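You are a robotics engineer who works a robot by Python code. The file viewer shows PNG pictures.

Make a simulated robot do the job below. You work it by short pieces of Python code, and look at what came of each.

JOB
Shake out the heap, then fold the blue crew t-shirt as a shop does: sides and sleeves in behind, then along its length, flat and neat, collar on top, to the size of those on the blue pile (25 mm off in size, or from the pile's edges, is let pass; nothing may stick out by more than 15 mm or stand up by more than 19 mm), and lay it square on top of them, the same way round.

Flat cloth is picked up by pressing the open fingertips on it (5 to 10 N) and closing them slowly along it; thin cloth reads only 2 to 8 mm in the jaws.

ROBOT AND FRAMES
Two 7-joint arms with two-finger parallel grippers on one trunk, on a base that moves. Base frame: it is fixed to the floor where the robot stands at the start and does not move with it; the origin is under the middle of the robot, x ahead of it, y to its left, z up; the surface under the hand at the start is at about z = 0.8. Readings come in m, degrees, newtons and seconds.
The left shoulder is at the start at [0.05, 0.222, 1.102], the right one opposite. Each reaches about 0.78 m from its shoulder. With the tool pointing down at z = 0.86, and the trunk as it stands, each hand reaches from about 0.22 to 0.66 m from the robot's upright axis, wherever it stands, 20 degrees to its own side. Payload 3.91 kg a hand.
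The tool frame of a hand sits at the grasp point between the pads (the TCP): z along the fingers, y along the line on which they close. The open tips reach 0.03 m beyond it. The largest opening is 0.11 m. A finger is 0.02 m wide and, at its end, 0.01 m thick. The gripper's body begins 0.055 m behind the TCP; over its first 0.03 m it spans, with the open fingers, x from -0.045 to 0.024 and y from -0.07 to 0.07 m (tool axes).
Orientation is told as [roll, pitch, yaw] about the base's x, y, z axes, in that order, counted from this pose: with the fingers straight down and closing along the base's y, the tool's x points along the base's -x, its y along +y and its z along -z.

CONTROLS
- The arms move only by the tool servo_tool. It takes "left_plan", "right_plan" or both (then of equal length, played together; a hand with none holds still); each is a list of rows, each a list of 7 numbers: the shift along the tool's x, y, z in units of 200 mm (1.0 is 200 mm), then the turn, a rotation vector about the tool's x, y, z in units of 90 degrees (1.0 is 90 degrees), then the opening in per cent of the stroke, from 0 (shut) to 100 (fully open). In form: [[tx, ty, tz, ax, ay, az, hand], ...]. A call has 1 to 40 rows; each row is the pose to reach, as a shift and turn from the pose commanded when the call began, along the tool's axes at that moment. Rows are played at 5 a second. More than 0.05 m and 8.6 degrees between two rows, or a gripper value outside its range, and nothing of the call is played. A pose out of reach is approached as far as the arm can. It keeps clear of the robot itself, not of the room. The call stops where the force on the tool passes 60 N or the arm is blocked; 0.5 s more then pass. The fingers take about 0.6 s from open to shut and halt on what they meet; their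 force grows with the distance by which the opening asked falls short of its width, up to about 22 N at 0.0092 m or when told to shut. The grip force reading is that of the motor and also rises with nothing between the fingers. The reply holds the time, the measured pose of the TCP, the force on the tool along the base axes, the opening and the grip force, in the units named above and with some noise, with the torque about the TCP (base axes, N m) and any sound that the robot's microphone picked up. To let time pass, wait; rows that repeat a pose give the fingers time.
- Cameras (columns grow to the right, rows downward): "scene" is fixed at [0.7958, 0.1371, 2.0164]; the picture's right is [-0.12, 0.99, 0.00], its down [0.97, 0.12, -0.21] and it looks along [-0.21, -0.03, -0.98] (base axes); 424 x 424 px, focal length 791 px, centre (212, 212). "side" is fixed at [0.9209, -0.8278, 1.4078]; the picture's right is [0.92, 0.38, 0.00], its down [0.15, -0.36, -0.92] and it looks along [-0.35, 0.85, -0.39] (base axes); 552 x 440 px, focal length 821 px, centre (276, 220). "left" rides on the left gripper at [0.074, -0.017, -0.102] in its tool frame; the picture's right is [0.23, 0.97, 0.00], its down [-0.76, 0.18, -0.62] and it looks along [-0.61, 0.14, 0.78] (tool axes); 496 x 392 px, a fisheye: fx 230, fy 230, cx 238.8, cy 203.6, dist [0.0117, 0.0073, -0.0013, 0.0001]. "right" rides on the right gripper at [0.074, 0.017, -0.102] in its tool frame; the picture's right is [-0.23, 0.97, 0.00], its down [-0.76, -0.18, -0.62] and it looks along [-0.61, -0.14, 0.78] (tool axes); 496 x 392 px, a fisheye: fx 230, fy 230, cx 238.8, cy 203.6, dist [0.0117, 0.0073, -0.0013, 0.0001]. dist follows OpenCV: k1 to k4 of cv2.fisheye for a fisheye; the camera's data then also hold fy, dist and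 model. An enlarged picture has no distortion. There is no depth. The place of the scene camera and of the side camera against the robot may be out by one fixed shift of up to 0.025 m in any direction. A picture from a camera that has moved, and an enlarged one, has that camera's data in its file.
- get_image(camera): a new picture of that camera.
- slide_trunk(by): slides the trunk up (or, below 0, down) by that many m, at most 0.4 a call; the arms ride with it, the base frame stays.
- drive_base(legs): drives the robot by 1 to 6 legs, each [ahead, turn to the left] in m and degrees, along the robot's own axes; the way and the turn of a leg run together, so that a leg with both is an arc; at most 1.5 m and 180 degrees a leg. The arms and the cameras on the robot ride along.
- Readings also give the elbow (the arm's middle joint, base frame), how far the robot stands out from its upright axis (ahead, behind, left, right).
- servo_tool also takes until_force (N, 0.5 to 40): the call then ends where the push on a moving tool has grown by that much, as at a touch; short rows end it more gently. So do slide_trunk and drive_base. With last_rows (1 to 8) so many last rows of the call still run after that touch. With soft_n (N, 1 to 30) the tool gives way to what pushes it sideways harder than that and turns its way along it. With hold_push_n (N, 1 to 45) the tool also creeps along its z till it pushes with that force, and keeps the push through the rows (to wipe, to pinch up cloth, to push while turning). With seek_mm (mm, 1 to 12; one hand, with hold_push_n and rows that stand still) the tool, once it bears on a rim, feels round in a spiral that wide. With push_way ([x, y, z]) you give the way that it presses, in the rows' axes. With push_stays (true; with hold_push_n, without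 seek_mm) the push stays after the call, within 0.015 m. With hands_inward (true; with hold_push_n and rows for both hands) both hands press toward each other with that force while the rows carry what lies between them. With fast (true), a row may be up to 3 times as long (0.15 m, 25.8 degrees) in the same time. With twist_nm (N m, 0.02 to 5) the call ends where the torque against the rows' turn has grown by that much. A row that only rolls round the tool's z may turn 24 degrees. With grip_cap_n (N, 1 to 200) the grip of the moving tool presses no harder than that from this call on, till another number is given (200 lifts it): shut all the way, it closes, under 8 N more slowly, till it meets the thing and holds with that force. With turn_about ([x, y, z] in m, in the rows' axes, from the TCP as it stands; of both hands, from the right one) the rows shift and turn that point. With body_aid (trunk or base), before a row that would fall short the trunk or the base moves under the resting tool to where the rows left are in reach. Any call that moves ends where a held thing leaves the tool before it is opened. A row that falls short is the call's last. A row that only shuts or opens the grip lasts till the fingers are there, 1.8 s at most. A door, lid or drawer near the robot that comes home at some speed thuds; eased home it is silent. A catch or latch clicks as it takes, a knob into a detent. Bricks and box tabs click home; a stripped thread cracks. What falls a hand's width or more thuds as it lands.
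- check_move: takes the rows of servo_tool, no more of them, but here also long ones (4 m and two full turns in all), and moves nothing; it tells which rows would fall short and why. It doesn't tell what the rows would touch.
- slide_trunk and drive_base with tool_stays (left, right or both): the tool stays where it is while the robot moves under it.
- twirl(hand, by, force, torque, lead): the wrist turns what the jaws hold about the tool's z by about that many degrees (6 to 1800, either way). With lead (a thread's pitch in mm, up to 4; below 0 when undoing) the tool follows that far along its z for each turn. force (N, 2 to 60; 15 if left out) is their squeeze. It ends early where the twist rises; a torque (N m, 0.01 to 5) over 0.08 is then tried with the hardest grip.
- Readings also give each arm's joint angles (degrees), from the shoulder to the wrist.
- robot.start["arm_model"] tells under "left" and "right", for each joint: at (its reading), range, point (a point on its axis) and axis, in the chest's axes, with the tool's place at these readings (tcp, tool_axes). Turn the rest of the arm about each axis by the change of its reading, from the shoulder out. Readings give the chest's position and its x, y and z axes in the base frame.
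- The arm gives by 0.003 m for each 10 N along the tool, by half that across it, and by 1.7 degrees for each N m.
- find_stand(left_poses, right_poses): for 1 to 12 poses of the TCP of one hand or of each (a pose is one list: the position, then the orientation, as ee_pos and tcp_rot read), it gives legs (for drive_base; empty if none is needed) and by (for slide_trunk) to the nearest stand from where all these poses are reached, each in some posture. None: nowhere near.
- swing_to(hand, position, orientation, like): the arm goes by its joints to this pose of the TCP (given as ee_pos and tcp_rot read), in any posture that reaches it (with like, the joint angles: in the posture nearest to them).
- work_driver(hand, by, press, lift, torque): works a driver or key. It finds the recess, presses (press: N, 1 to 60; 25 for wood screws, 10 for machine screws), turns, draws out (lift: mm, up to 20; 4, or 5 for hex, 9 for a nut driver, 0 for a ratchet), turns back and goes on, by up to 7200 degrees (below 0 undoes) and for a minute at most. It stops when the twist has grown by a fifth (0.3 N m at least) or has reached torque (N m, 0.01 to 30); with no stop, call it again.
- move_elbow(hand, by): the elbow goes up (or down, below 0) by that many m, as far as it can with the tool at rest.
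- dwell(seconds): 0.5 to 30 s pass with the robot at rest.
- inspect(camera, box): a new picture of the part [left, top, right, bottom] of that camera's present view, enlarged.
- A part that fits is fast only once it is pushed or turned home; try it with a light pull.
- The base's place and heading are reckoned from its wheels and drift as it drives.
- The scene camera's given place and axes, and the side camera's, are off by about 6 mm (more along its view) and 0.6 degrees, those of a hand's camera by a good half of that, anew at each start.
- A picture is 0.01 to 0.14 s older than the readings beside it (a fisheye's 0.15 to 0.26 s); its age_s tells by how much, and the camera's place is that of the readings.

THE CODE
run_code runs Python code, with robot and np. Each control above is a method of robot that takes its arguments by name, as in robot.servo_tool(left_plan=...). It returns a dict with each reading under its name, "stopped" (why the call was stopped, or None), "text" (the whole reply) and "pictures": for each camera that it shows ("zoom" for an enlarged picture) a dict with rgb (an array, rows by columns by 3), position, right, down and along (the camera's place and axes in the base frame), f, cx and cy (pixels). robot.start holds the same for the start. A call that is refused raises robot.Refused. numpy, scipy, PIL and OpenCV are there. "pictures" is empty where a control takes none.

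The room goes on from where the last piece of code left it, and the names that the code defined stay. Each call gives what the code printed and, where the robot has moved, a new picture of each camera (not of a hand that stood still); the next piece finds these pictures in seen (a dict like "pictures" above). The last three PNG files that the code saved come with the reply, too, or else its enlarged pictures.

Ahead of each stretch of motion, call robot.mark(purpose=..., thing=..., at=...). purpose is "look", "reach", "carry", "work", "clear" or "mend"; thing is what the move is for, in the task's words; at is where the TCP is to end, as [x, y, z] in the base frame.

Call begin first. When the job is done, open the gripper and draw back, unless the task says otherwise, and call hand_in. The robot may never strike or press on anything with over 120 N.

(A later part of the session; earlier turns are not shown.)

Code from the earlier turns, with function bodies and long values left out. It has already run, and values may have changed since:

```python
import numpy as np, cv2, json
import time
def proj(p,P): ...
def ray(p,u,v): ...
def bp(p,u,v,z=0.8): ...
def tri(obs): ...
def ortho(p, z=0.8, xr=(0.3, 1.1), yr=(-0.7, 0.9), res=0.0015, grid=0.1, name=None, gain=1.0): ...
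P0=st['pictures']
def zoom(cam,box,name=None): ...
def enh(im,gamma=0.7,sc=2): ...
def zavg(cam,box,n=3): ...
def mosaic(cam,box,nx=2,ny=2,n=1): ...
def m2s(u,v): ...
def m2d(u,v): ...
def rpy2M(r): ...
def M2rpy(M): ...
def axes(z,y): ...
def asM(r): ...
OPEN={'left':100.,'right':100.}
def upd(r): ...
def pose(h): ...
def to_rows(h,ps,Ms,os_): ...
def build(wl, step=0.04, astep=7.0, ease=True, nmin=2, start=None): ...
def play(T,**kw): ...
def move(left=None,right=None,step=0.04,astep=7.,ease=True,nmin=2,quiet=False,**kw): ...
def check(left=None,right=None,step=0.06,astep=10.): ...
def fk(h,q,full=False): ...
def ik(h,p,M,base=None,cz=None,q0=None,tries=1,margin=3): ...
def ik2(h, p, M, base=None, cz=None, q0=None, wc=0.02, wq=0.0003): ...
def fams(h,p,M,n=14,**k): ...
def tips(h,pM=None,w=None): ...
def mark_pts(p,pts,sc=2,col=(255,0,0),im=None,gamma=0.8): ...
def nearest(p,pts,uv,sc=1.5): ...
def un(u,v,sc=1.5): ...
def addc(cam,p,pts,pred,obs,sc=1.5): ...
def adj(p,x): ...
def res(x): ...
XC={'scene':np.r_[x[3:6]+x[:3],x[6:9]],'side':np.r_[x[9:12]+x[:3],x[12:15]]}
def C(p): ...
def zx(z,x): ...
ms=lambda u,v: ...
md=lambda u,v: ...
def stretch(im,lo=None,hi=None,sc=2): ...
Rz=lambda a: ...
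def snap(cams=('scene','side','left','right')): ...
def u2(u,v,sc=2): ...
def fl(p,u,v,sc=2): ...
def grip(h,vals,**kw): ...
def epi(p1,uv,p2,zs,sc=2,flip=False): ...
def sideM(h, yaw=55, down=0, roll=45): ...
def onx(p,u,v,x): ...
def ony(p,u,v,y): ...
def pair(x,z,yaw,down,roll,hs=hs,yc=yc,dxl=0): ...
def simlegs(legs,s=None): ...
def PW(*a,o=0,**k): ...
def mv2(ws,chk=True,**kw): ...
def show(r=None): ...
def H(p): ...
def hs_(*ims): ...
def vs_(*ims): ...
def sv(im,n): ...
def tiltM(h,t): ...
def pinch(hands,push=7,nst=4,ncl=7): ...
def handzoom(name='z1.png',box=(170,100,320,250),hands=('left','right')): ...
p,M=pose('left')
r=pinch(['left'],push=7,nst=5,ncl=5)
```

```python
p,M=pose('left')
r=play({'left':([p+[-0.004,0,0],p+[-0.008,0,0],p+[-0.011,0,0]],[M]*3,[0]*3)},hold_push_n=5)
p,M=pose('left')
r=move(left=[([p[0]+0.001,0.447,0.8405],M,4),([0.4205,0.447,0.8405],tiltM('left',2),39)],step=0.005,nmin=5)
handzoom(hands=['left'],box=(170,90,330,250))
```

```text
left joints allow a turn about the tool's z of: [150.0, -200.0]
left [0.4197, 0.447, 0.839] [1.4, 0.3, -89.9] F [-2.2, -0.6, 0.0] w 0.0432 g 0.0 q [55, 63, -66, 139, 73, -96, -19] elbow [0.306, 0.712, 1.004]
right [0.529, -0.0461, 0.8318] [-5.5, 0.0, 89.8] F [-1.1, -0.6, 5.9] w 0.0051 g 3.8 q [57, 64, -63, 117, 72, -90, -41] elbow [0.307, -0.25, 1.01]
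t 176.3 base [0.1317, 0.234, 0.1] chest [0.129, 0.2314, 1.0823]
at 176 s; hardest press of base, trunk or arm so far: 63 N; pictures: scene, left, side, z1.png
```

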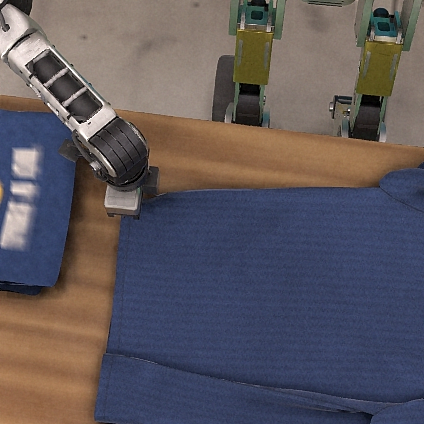

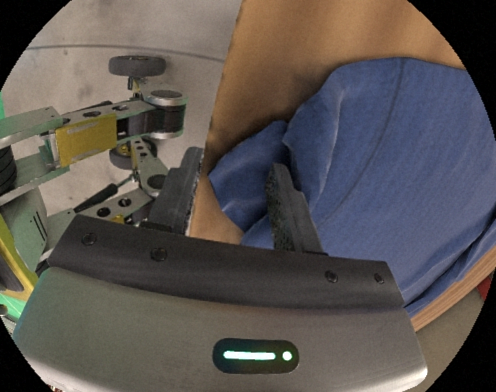

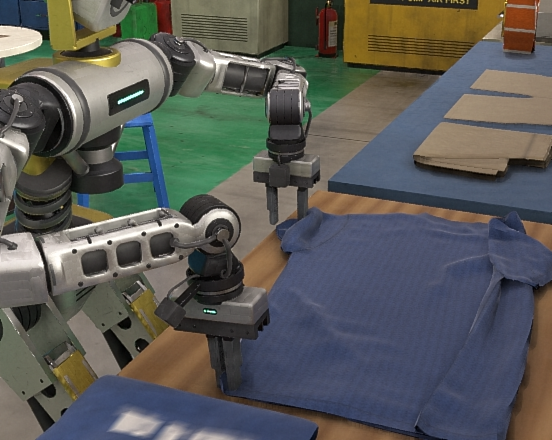

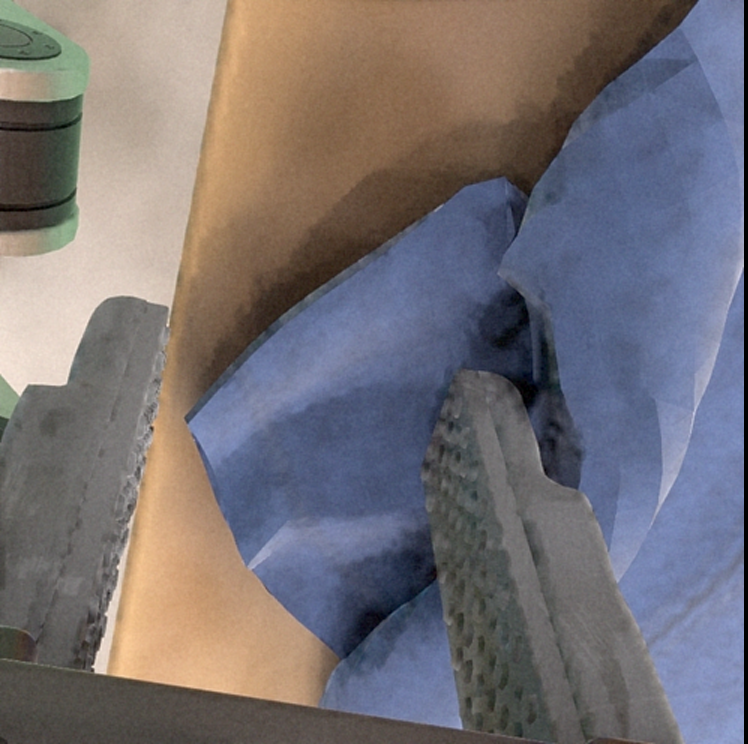

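```python
r=move(left=[([0.421,0.444,0.835],tiltM('left',3.5),39)],step=0.004,nmin=2,quiet=True)
r=pinch(['left'],push=6,nst=4,ncl=8); handzoom(hands=['left'])
```

```text
left joints allow a turn about the tool's z of: [150.0, -200.0]
left [0.422, 0.4437, 0.8319] [4.2, -0.3, -90.4] F [-0.8, -0.8, 6.3] w 0.0031 g 22.0 q [54, 64, -67, 140, 69, -94, -18] elbow [0.303, 0.712, 1.001]
right [0.5289, -0.0461, 0.8318] [-5.5, 0.0, 89.9] F [-1.4, -0.5, 6.4] w 0.0048 g 3.2 q [57, 64, -63, 117, 72, -90, -41] elbow [0.307, -0.25, 1.009]
t 181.5 base [0.1317, 0.234, 0.1] chest [0.1289, 0.2314, 1.0823]
at 182 s; hardest press of base, trunk or arm so far: 63 N; pictures: scene, left, side, z1.png
```

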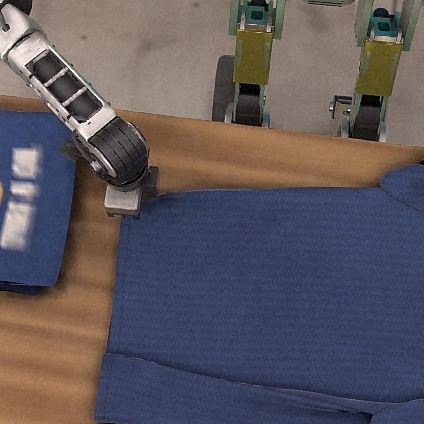

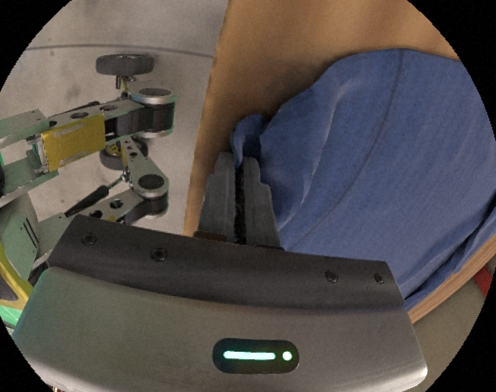

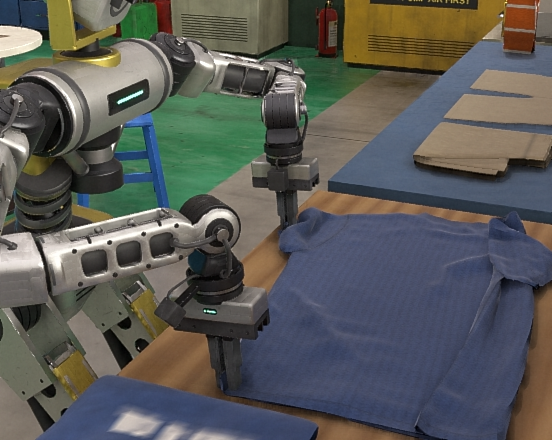

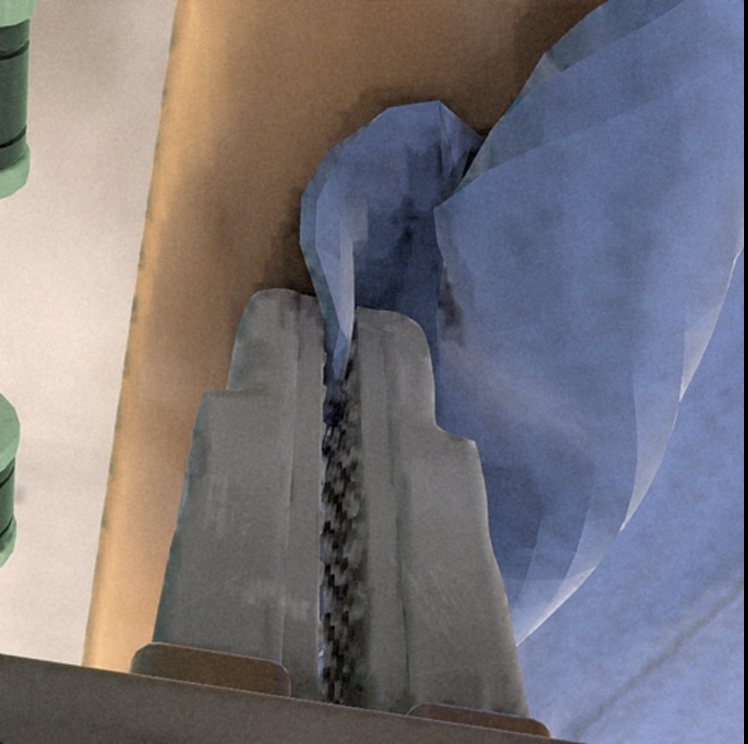

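```python
robot.mark(purpose='work',thing='blue crew t-shirt (draw it into line with the pile by its near side)',at=[0.31,0.46,0.98])
WL=[([0.425,0.447,0.88],tiltM('left',4),0),([0.445,0.458,0.985],tiltM('left',12),0)]
WR=[([0.528,-0.046,0.85],tiltM('right',10),0),([0.515,-0.047,0.885],tiltM('right',20),0)]
rr=check(left=WL,right=WR)
if 'short' not in rr['text']: r=move(left=WL,right=WR,step=0.025)
```

```text
3 rows: every row is in reach
left joints allow a turn about the tool's z of: [150.0, -190.0] | right joints allow a turn about the tool's z of: [210.0, -140.0]
left [0.446, 0.4574, 0.9834] [11.6, 0.4, -89.8] F [0.8, -2.5, -2.2] w 0.0031 g 22.1 q [80, 64, -56, 139, 94, -107, -17] elbow [0.325, 0.713, 1.068]
right [0.5151, -0.0467, 0.8817] [-19.3, -0.1, 89.9] F [0.1, 0.5, -1.2] w 0.0027 g 22.4 q [57, 73, -59, 131, 67, -84, -35] elbow [0.272, -0.271, 1.036]
t 183.5 base [0.1317, 0.234, 0.1] chest [0.1294, 0.2313, 1.0831]
at 184 s; hardest press of base, trunk or arm so far: 63 N; pictures: scene, right, left, side
```

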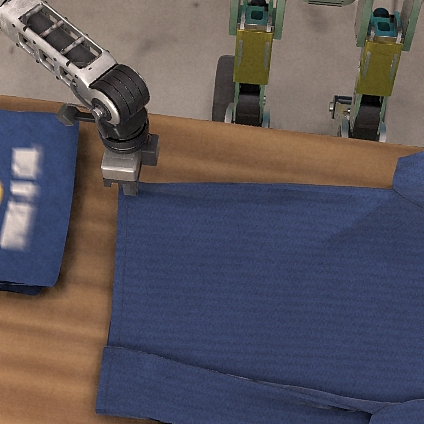

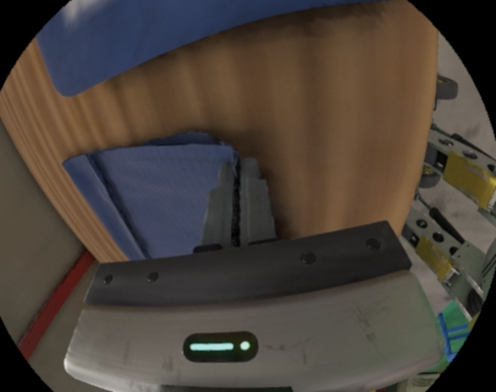

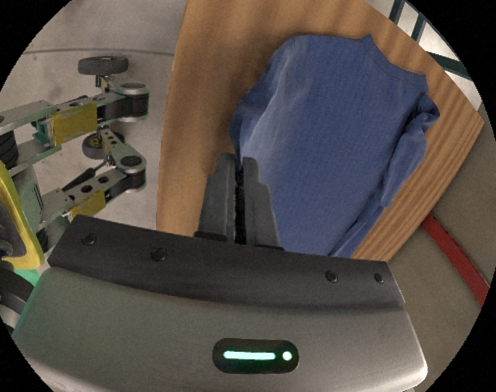

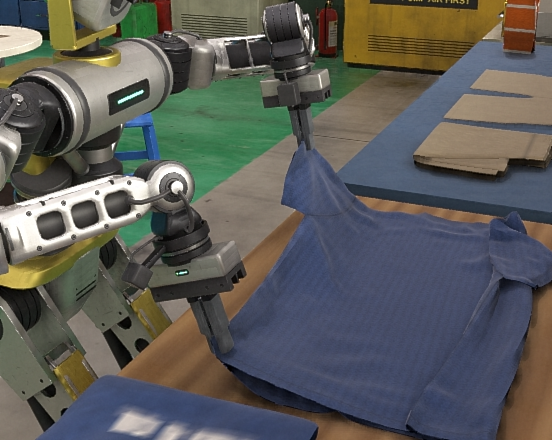

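```python
a=zavg('right',[150,110,290,250],2); b=zavg('side',[185,310,325,422],2)
sv(hs_(enh(a['rgb']*1.4,0.8,1.6),enh(b['rgb']*1.5,0.8,1.6)),'z1.png')
```

```text
at 184 s; hardest press of base, trunk or arm so far: 63 N; pictures: z1.png
```

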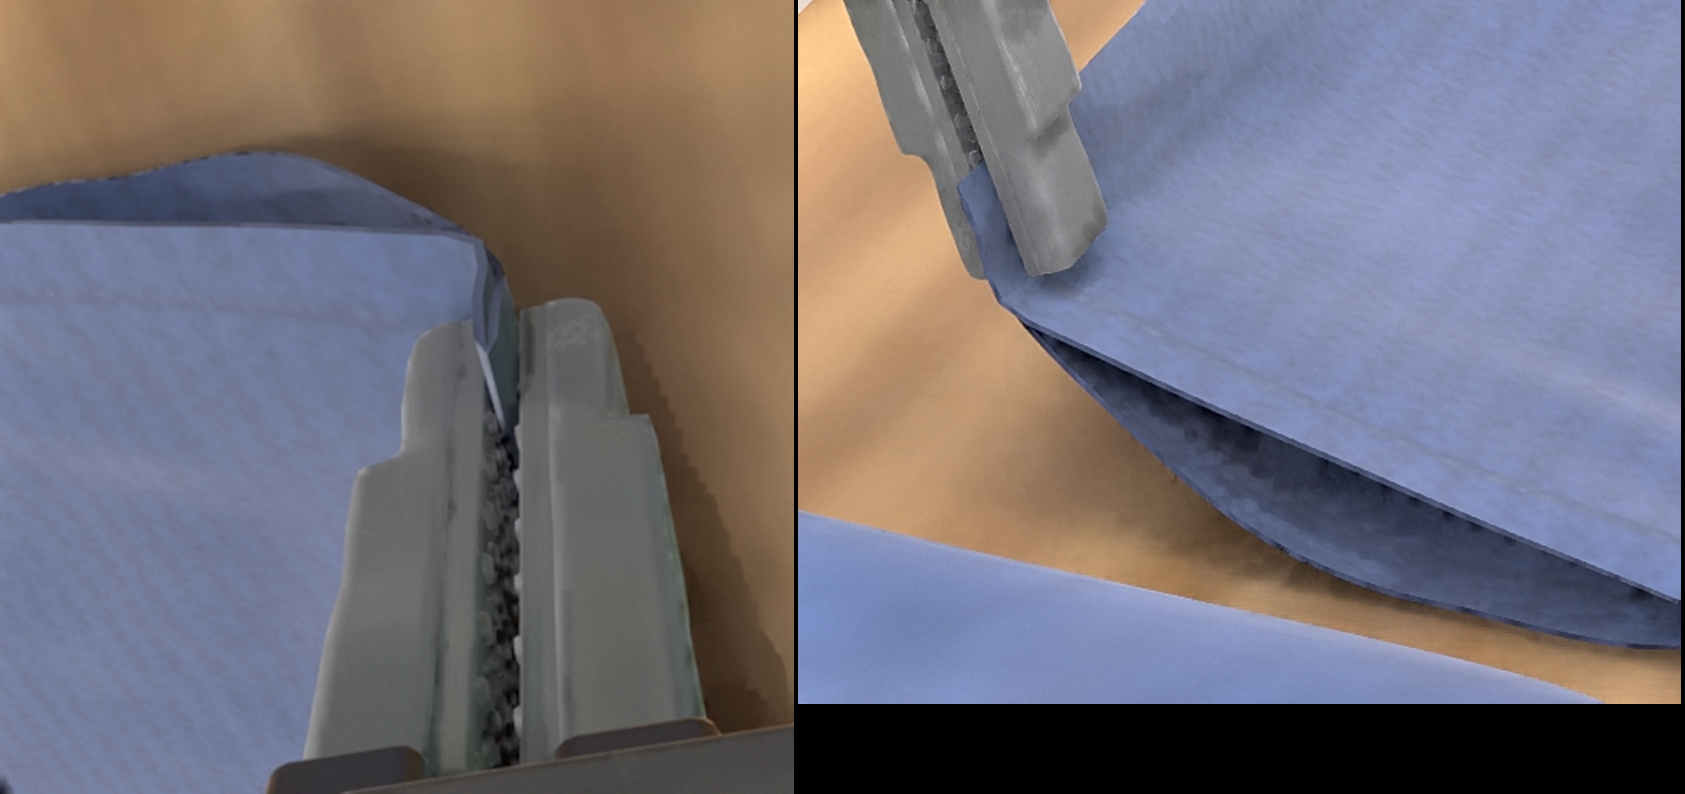

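```python
r=upd(robot.drive_base(legs=[[-0.13,0]])); show(r)
def orth4(P,name,z=0.806,xr=(0.33,0.93),yr=(-0.17,0.68),res=0.001,cams=('scene','side','right','left'),gain=1.4):
    kw=dict(z=z,xr=xr,yr=yr,res=res,grid=0.05,gain=gain); ims=[ortho(H(P[c]),**kw) for c in cams]
    sv(vs_(hs_(*ims[:2]),hs_(*ims[2:])) if len(ims)>2 else hs_(*ims),name)
P11=snap(); orth4(P11,'z1.png')
```

```text
left [0.3182, 0.4574, 0.983] [11.5, 0.4, -89.9] F [0.2, -0.1, -0.2] w 0.0031 g 22.2 q [80, 64, -56, 139, 94, -107, -17] elbow [0.198, 0.714, 1.068]
right [0.3864, -0.0469, 0.8818] [-19.5, -0.2, 89.8] F [-0.1, 0.3, -1.1] w 0.0027 g 21.7 q [57, 73, -59, 131, 67, -84, -35] elbow [0.142, -0.271, 1.036]
t 185.4 base [0.0031, 0.2327, -0.0] chest [0.0012, 0.2317, 1.0831]
at 186 s; hardest press of base, trunk or arm so far: 63 N; pictures: scene, right, left, side, z1.png
```

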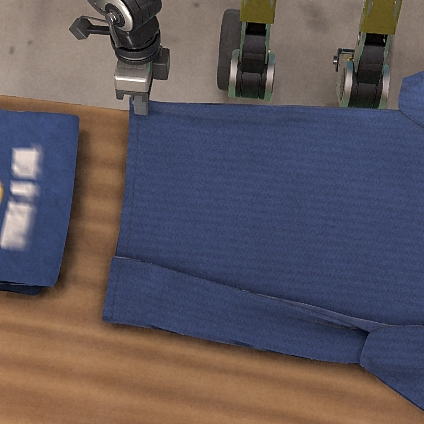

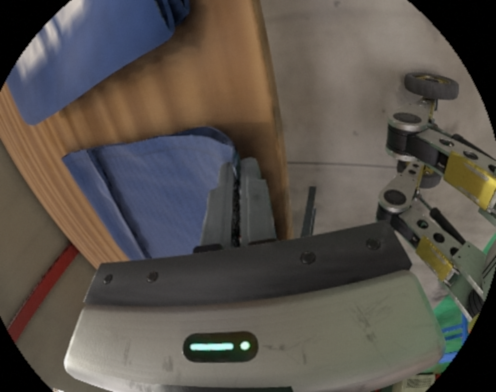

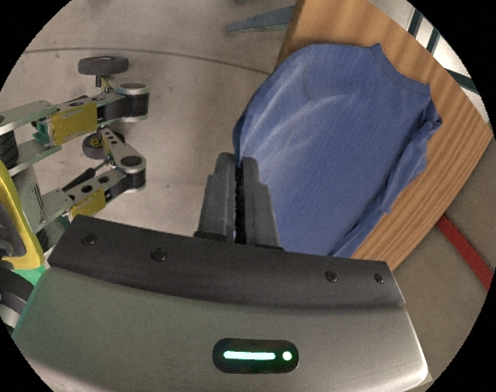

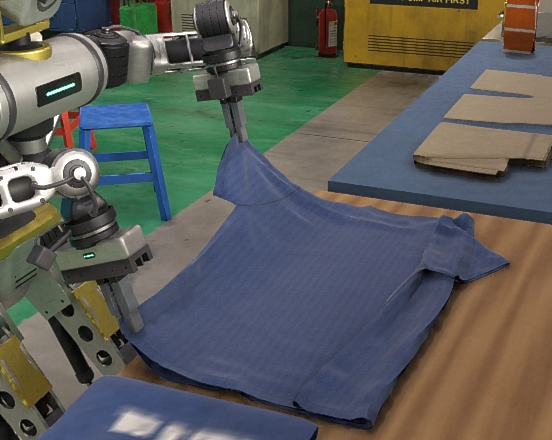

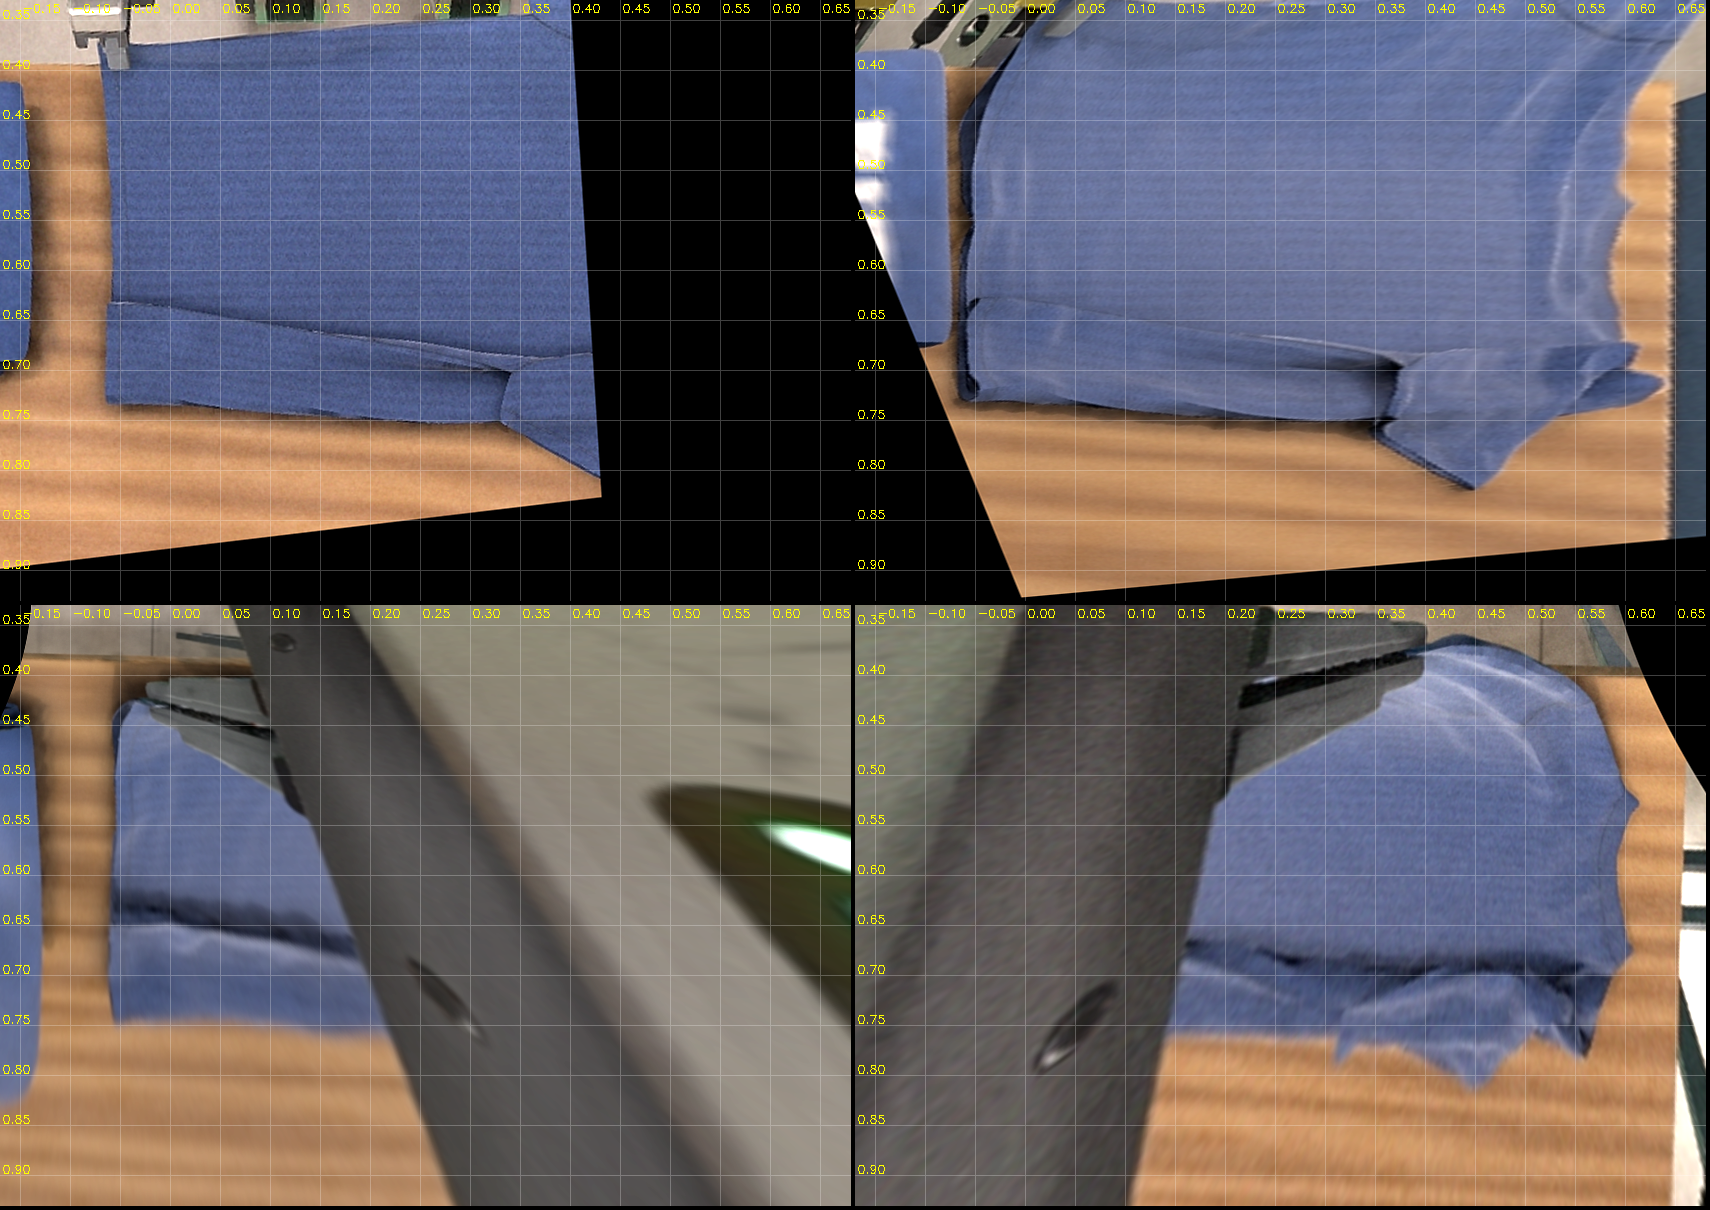

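```python
r=upd(robot.drive_base(legs=[[-0.042,0]])); show(r)
P11=snap(); orth4(P11,'z1.png',cams=('scene','side'))
```

```text
left [0.2774, 0.4573, 0.983] [11.5, 0.4, -89.9] F [1.0, 0.6, 0.1] w 0.0031 g 22.3 q [80, 64, -56, 139, 94, -107, -17] elbow [0.157, 0.714, 1.068]
right [0.3453, -0.047, 0.8817] [-19.5, -0.2, 89.7] F [-1.2, 0.3, -0.9] w 0.0027 g 21.6 q [57, 73, -59, 131, 67, -84, -35] elbow [0.101, -0.271, 1.036]
t 186.8 base [-0.0398, 0.2303, 0.1] chest [-0.0397, 0.2318, 1.0831]
at 187 s; hardest press of base, trunk or arm so far: 63 N; pictures: scene, right, left, side, z1.png
```

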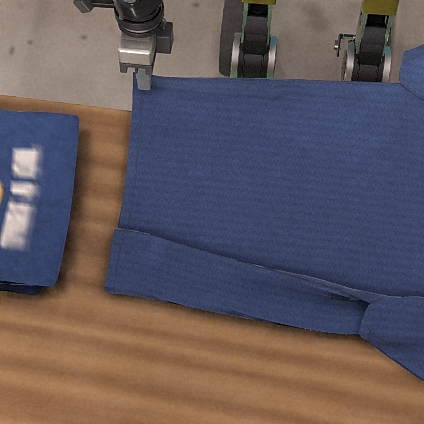

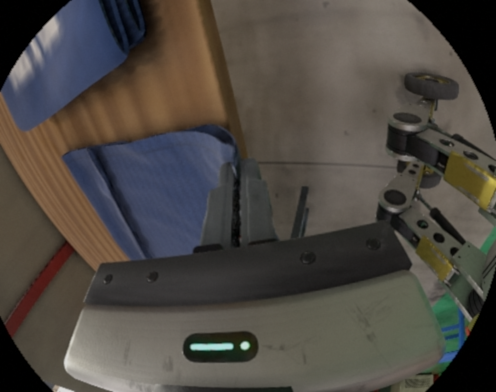

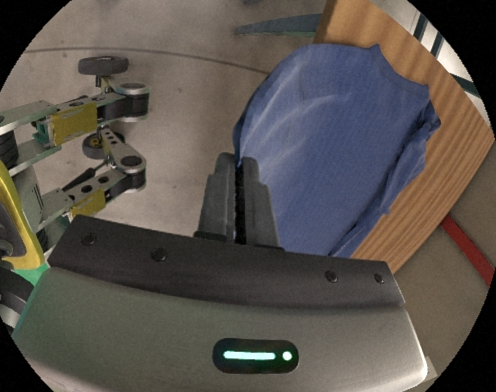

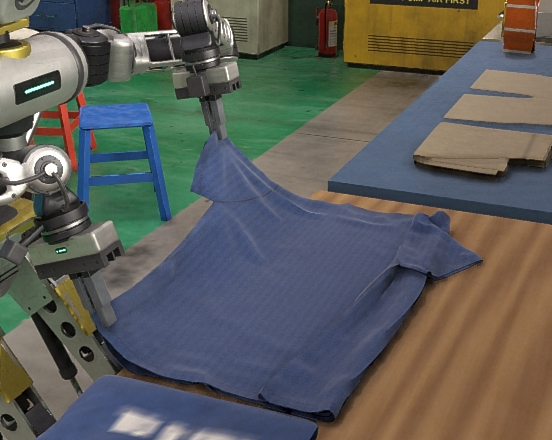

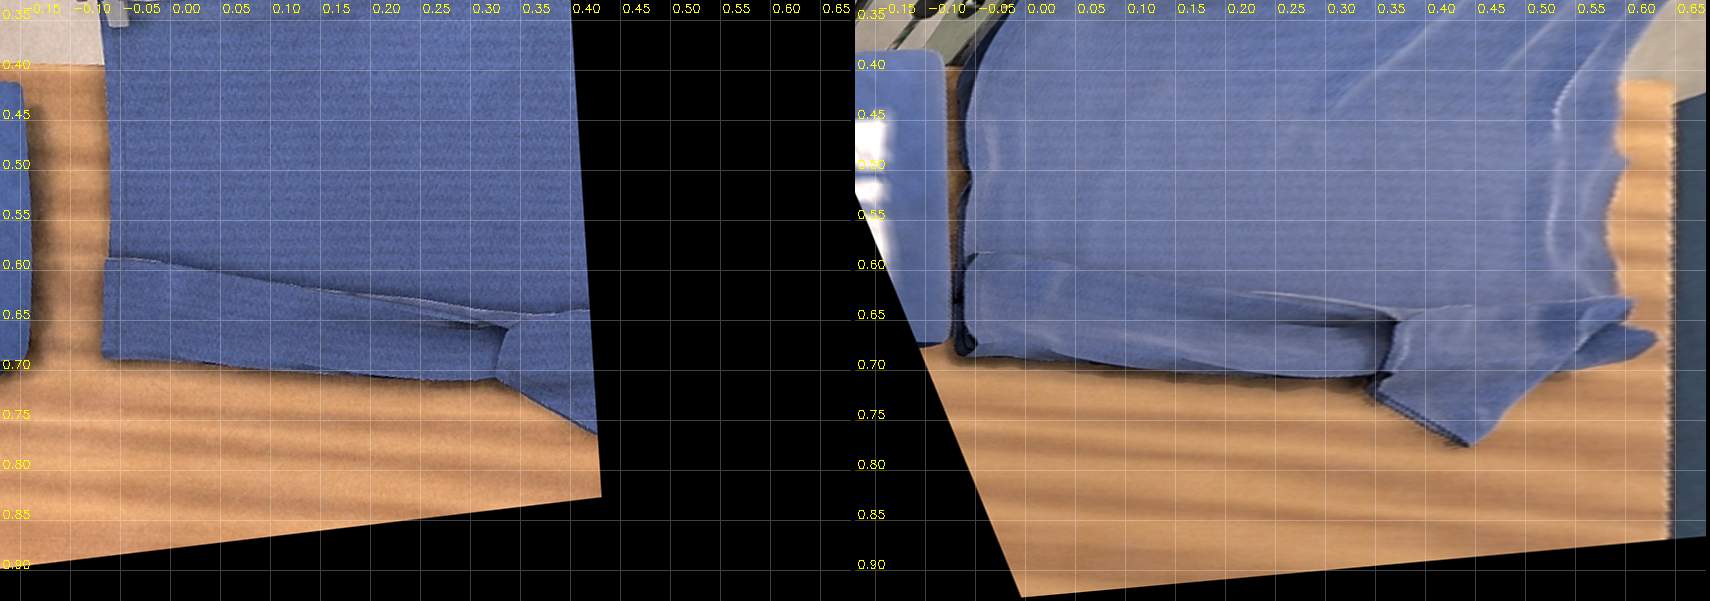

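```python
def TW(h,x,y,z,t,o=0):
    M=tiltM(h,t); return (np.array([x,y,z])-0.03*M[:,2],M,o)
robot.mark(purpose='work',thing='blue crew t-shirt (fold the near side and sleeve in)',at=[0.607,0.46,0.845])
WR=[TW('right',0.388,-0.048,0.878,12),TW('right',0.425,-0.048,0.884,5),TW('right',0.462,-0.048,0.868,0)]
WL=[TW('left',0.35,0.461,0.977,12),TW('left',0.43,0.463,0.985,12),TW('left',0.52,0.463,0.957,10)]
rr=check(left=WL,right=WR)
if 'short' not in rr['text']:
    r=move(left=WL,right=WR,step=0.025)
```

```text
5 rows: every row is in reach
left joints allow a turn about the tool's z of: [120.0, -230.0] | right joints allow a turn about the tool's z of: [230.0, -110.0]
left [0.514, 0.4629, 0.9863] [10.2, 0.0, -90.0] F [-0.7, 0.1, 0.1] w 0.0031 g 21.7 q [89, 38, -71, 79, 79, -100, -52] elbow [0.256, 0.623, 1.086]
right [0.4619, -0.0477, 0.898] [-0.3, -0.2, 90.1] F [-1.0, -0.5, 0.6] w 0.0027 g 22.3 q [71, 46, -61, 86, 76, -104, -55] elbow [0.22, -0.193, 1.023]
t 190.1 base [-0.0399, 0.2303, 0.1] chest [-0.0398, 0.2318, 1.0842]
at 190 s; hardest press of base, trunk or arm so far: 63 N; pictures: scene, right, left, side
```

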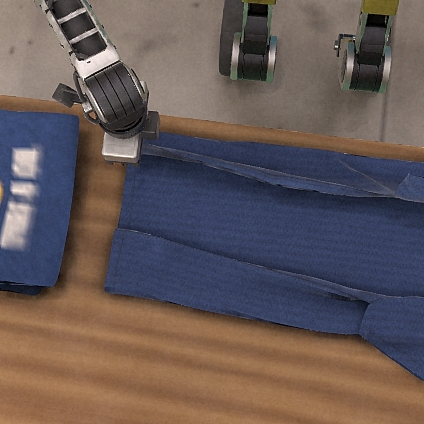

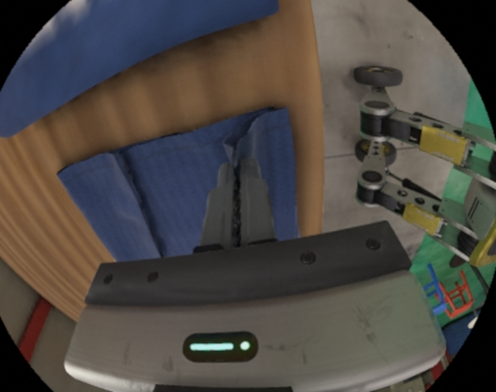

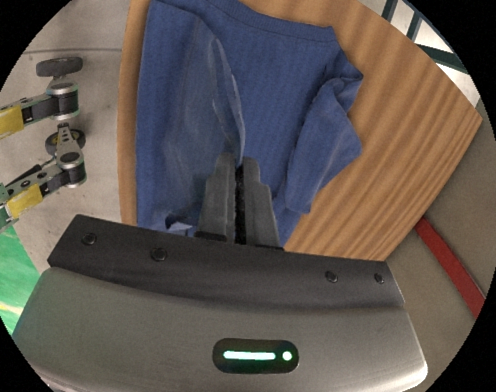

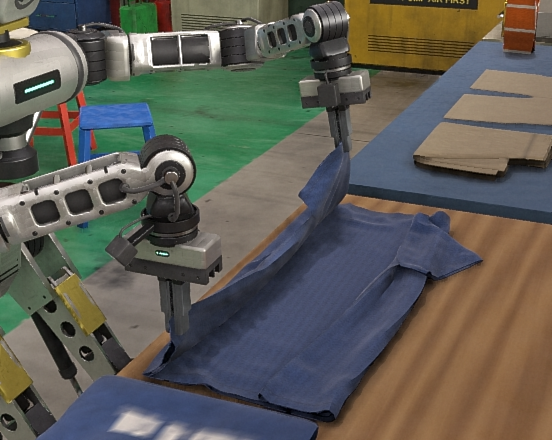

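```python
r=upd(robot.drive_base(legs=[[0.20,0]],tool_stays='both')); show(r)
P12=snap(); orth4(P12,'z1.png',xr=(0.36,0.82))
a=zavg('side',[250,130,400,260],2); sv(enh(a['rgb']*1.4,0.8,1.6),'z2.png')
```

```text
left [0.5175, 0.4617, 0.986] [9.8, -0.1, -90.1] F [0.3, -1.3, 0.3] w 0.0031 g 22.1 q [85, 62, -64, 129, 93, -104, -24] elbow [0.367, 0.709, 1.08]
right [0.4644, -0.0493, 0.8981] [0.2, -0.1, 90.0] F [-0.9, 0.6, -0.1] w 0.0027 g 22.0 q [58, 76, -54, 135, 88, -98, -33] elbow [0.291, -0.276, 1.047]
t 195.5 base [0.166, 0.2302, -0.0] chest [0.1628, 0.2312, 1.0833]
at 196 s; hardest press of base, trunk or arm so far: 63 N; pictures: scene, left, side, z1.png, z2.png
```

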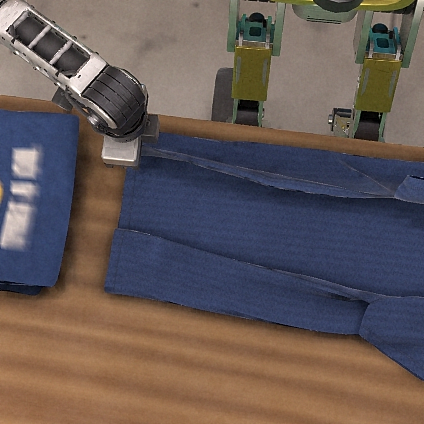

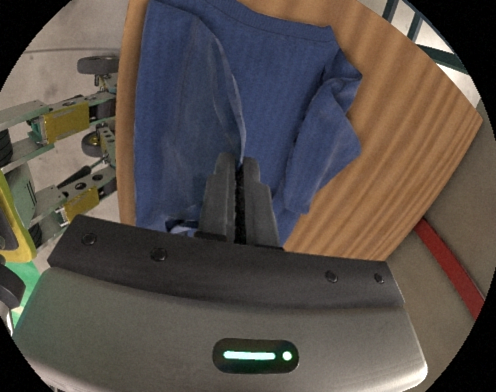

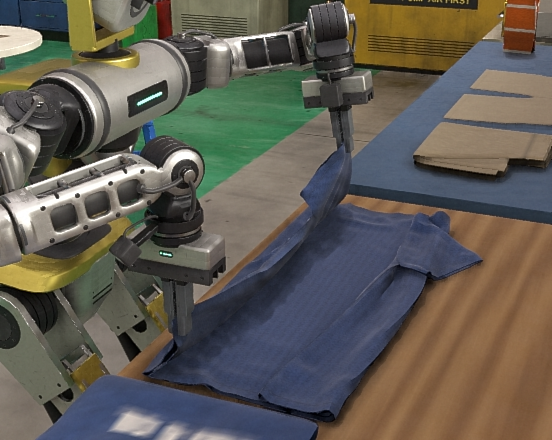

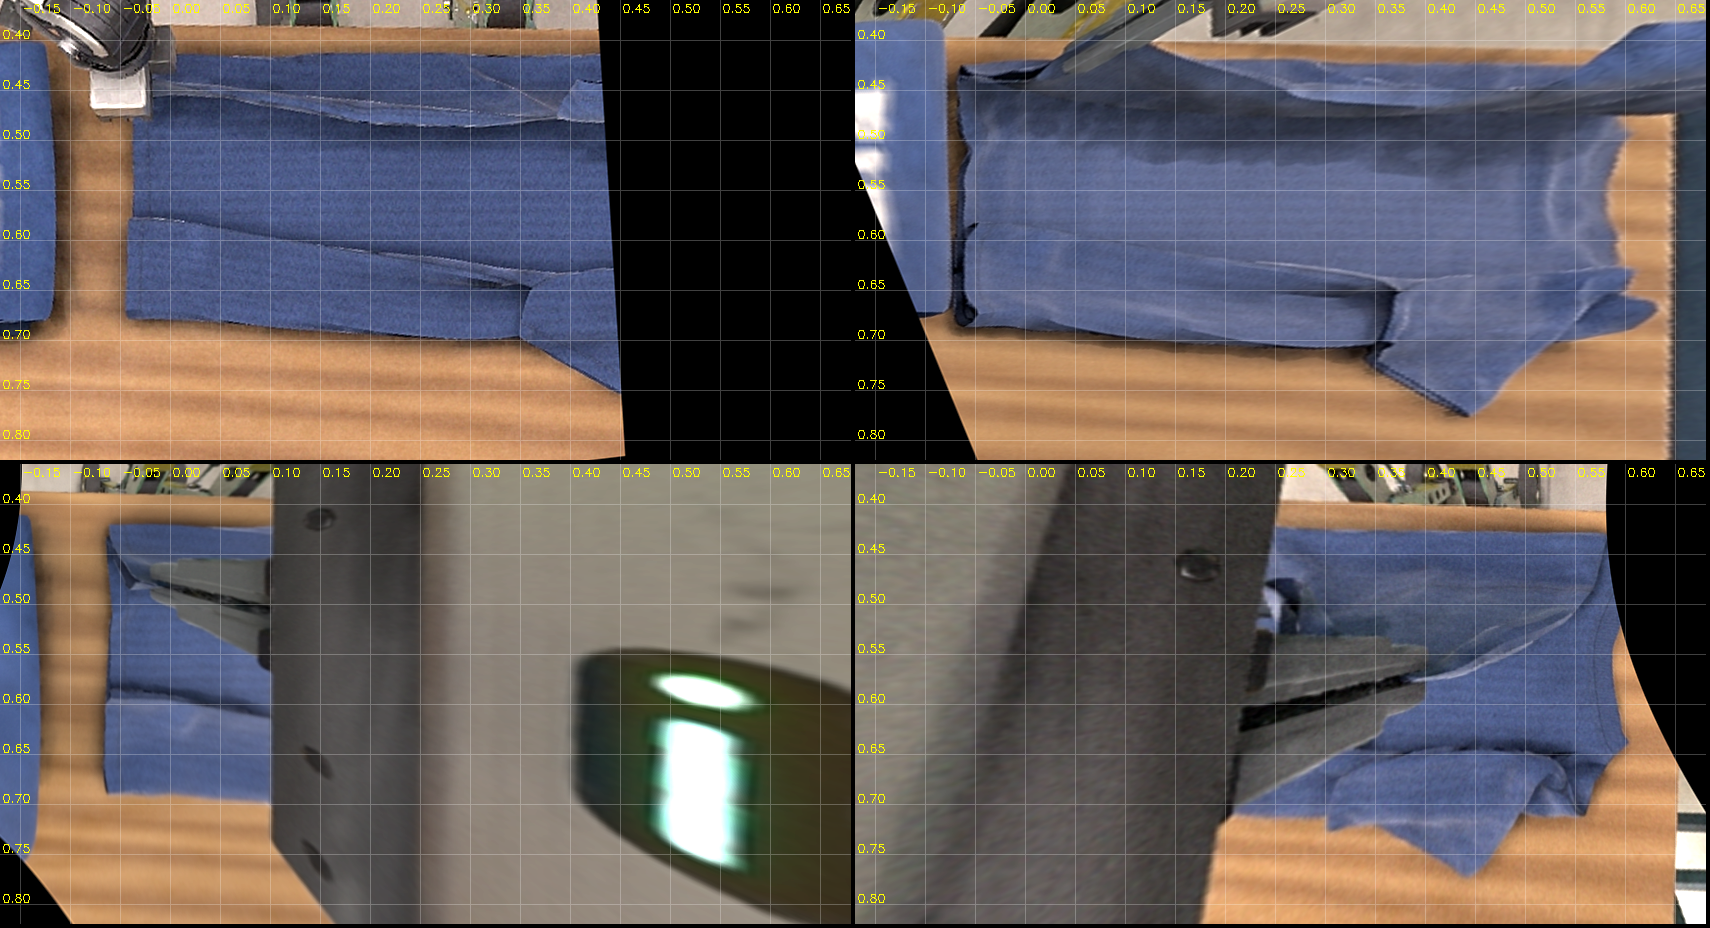

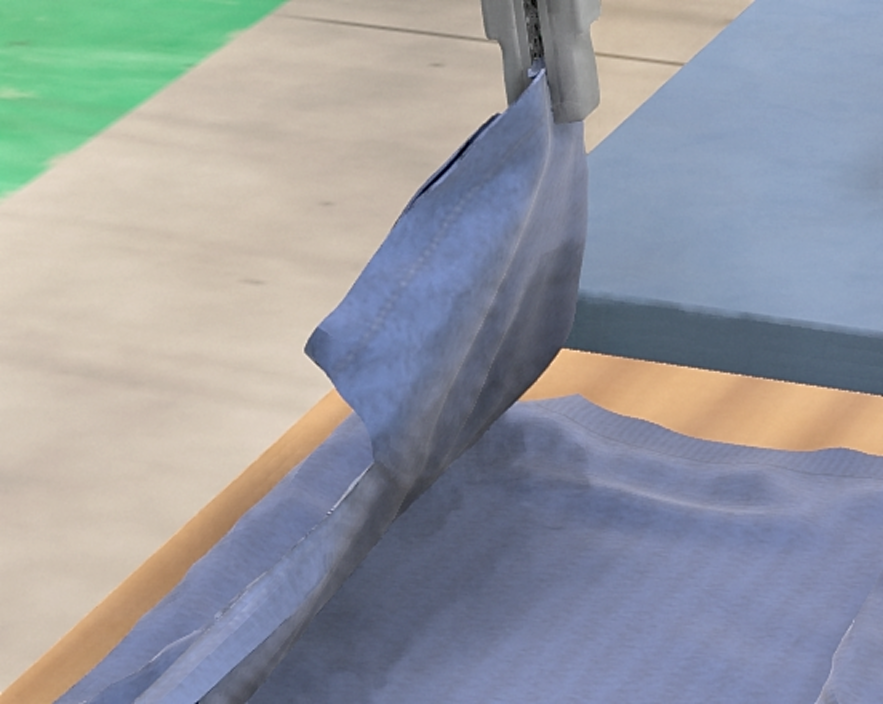

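```python
print(seen['scene']['position'],P0['scene']['position'],seen['side']['position'],P0['side']['position'],seen['scene']['right'],P0['scene']['right'])
WR=[TW('right',0.482,-0.048,0.848,-8),TW('right',0.494,-0.048,0.816,-15)]
WL=[TW('left',0.582,0.458,0.895,-3),TW('left',0.606,0.455,0.822,-15)]
rr=check(left=WL,right=WR)
if 'short' not in rr['text']:
    r=move(left=WL,right=WR,step=0.022); time.sleep(0.5)
```

```text
[0.7958 0.1373 2.0164] [0.7958 0.1371 2.0164] [ 0.9209 -0.8277  1.4078] [ 0.9209 -0.8278  1.4078] [-0.1184  0.993   0.    ] [-0.1184  0.993   0.    ]
3 rows: every row is in reach
left joints allow a turn about the tool's z of: [120.0, -210.0] | right joints allow a turn about the tool's z of: [210.0, -130.0]
left [0.6141, 0.4553, 0.8508] [-14.8, -0.2, -90.1] F [-0.4, -1.1, 2.7] w 0.0031 g 21.9 q [74, 42, -75, 87, 88, -104, -45] elbow [0.439, 0.638, 1.023]
right [0.5015, -0.0475, 0.8452] [15.1, 0.0, 90.0] F [-1.7, -0.4, -0.3] w 0.0027 g 21.8 q [56, 62, -60, 115, 88, -105, -40] elbow [0.344, -0.247, 1.006]
t 198.9 base [0.166, 0.2302, -0.0] chest [0.1627, 0.2312, 1.0833]
at 199 s; hardest press of base, trunk or arm so far: 63 N; pictures: scene, right, left, side
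```

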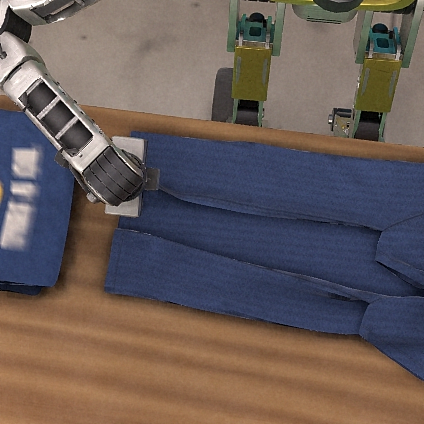

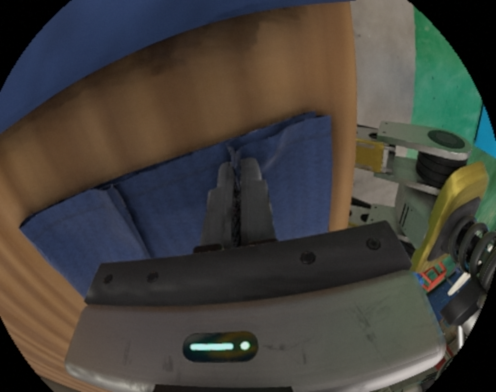

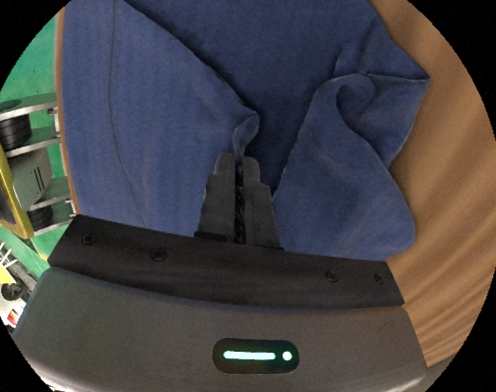

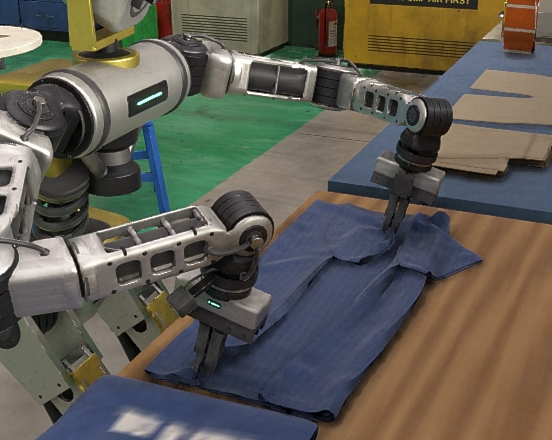

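```python
def C(p):
    if p.get('adj'): return p
    for cam in XC:
        if np.linalg.norm(np.array(p['position'])-P0[cam]['position'])<0.06:
            q=adj(p,XC[cam]); q['adj']=True; return q
    return p
P12=snap(); orth4(P12,'z1.png',xr=(0.36,0.82))
a=zavg('side',[250,180,500,300],2); b=zavg('side',[130,320,360,430],2); sv(vs_(enh(a['rgb']*1.4,0.8,2)[180:700],enh(b['rgb']*1.4,0.8,2)[180:700]),'z2.png')
```

```text
at 199 s; hardest press of base, trunk or arm so far: 63 N; pictures: z1.png, z2.png
```

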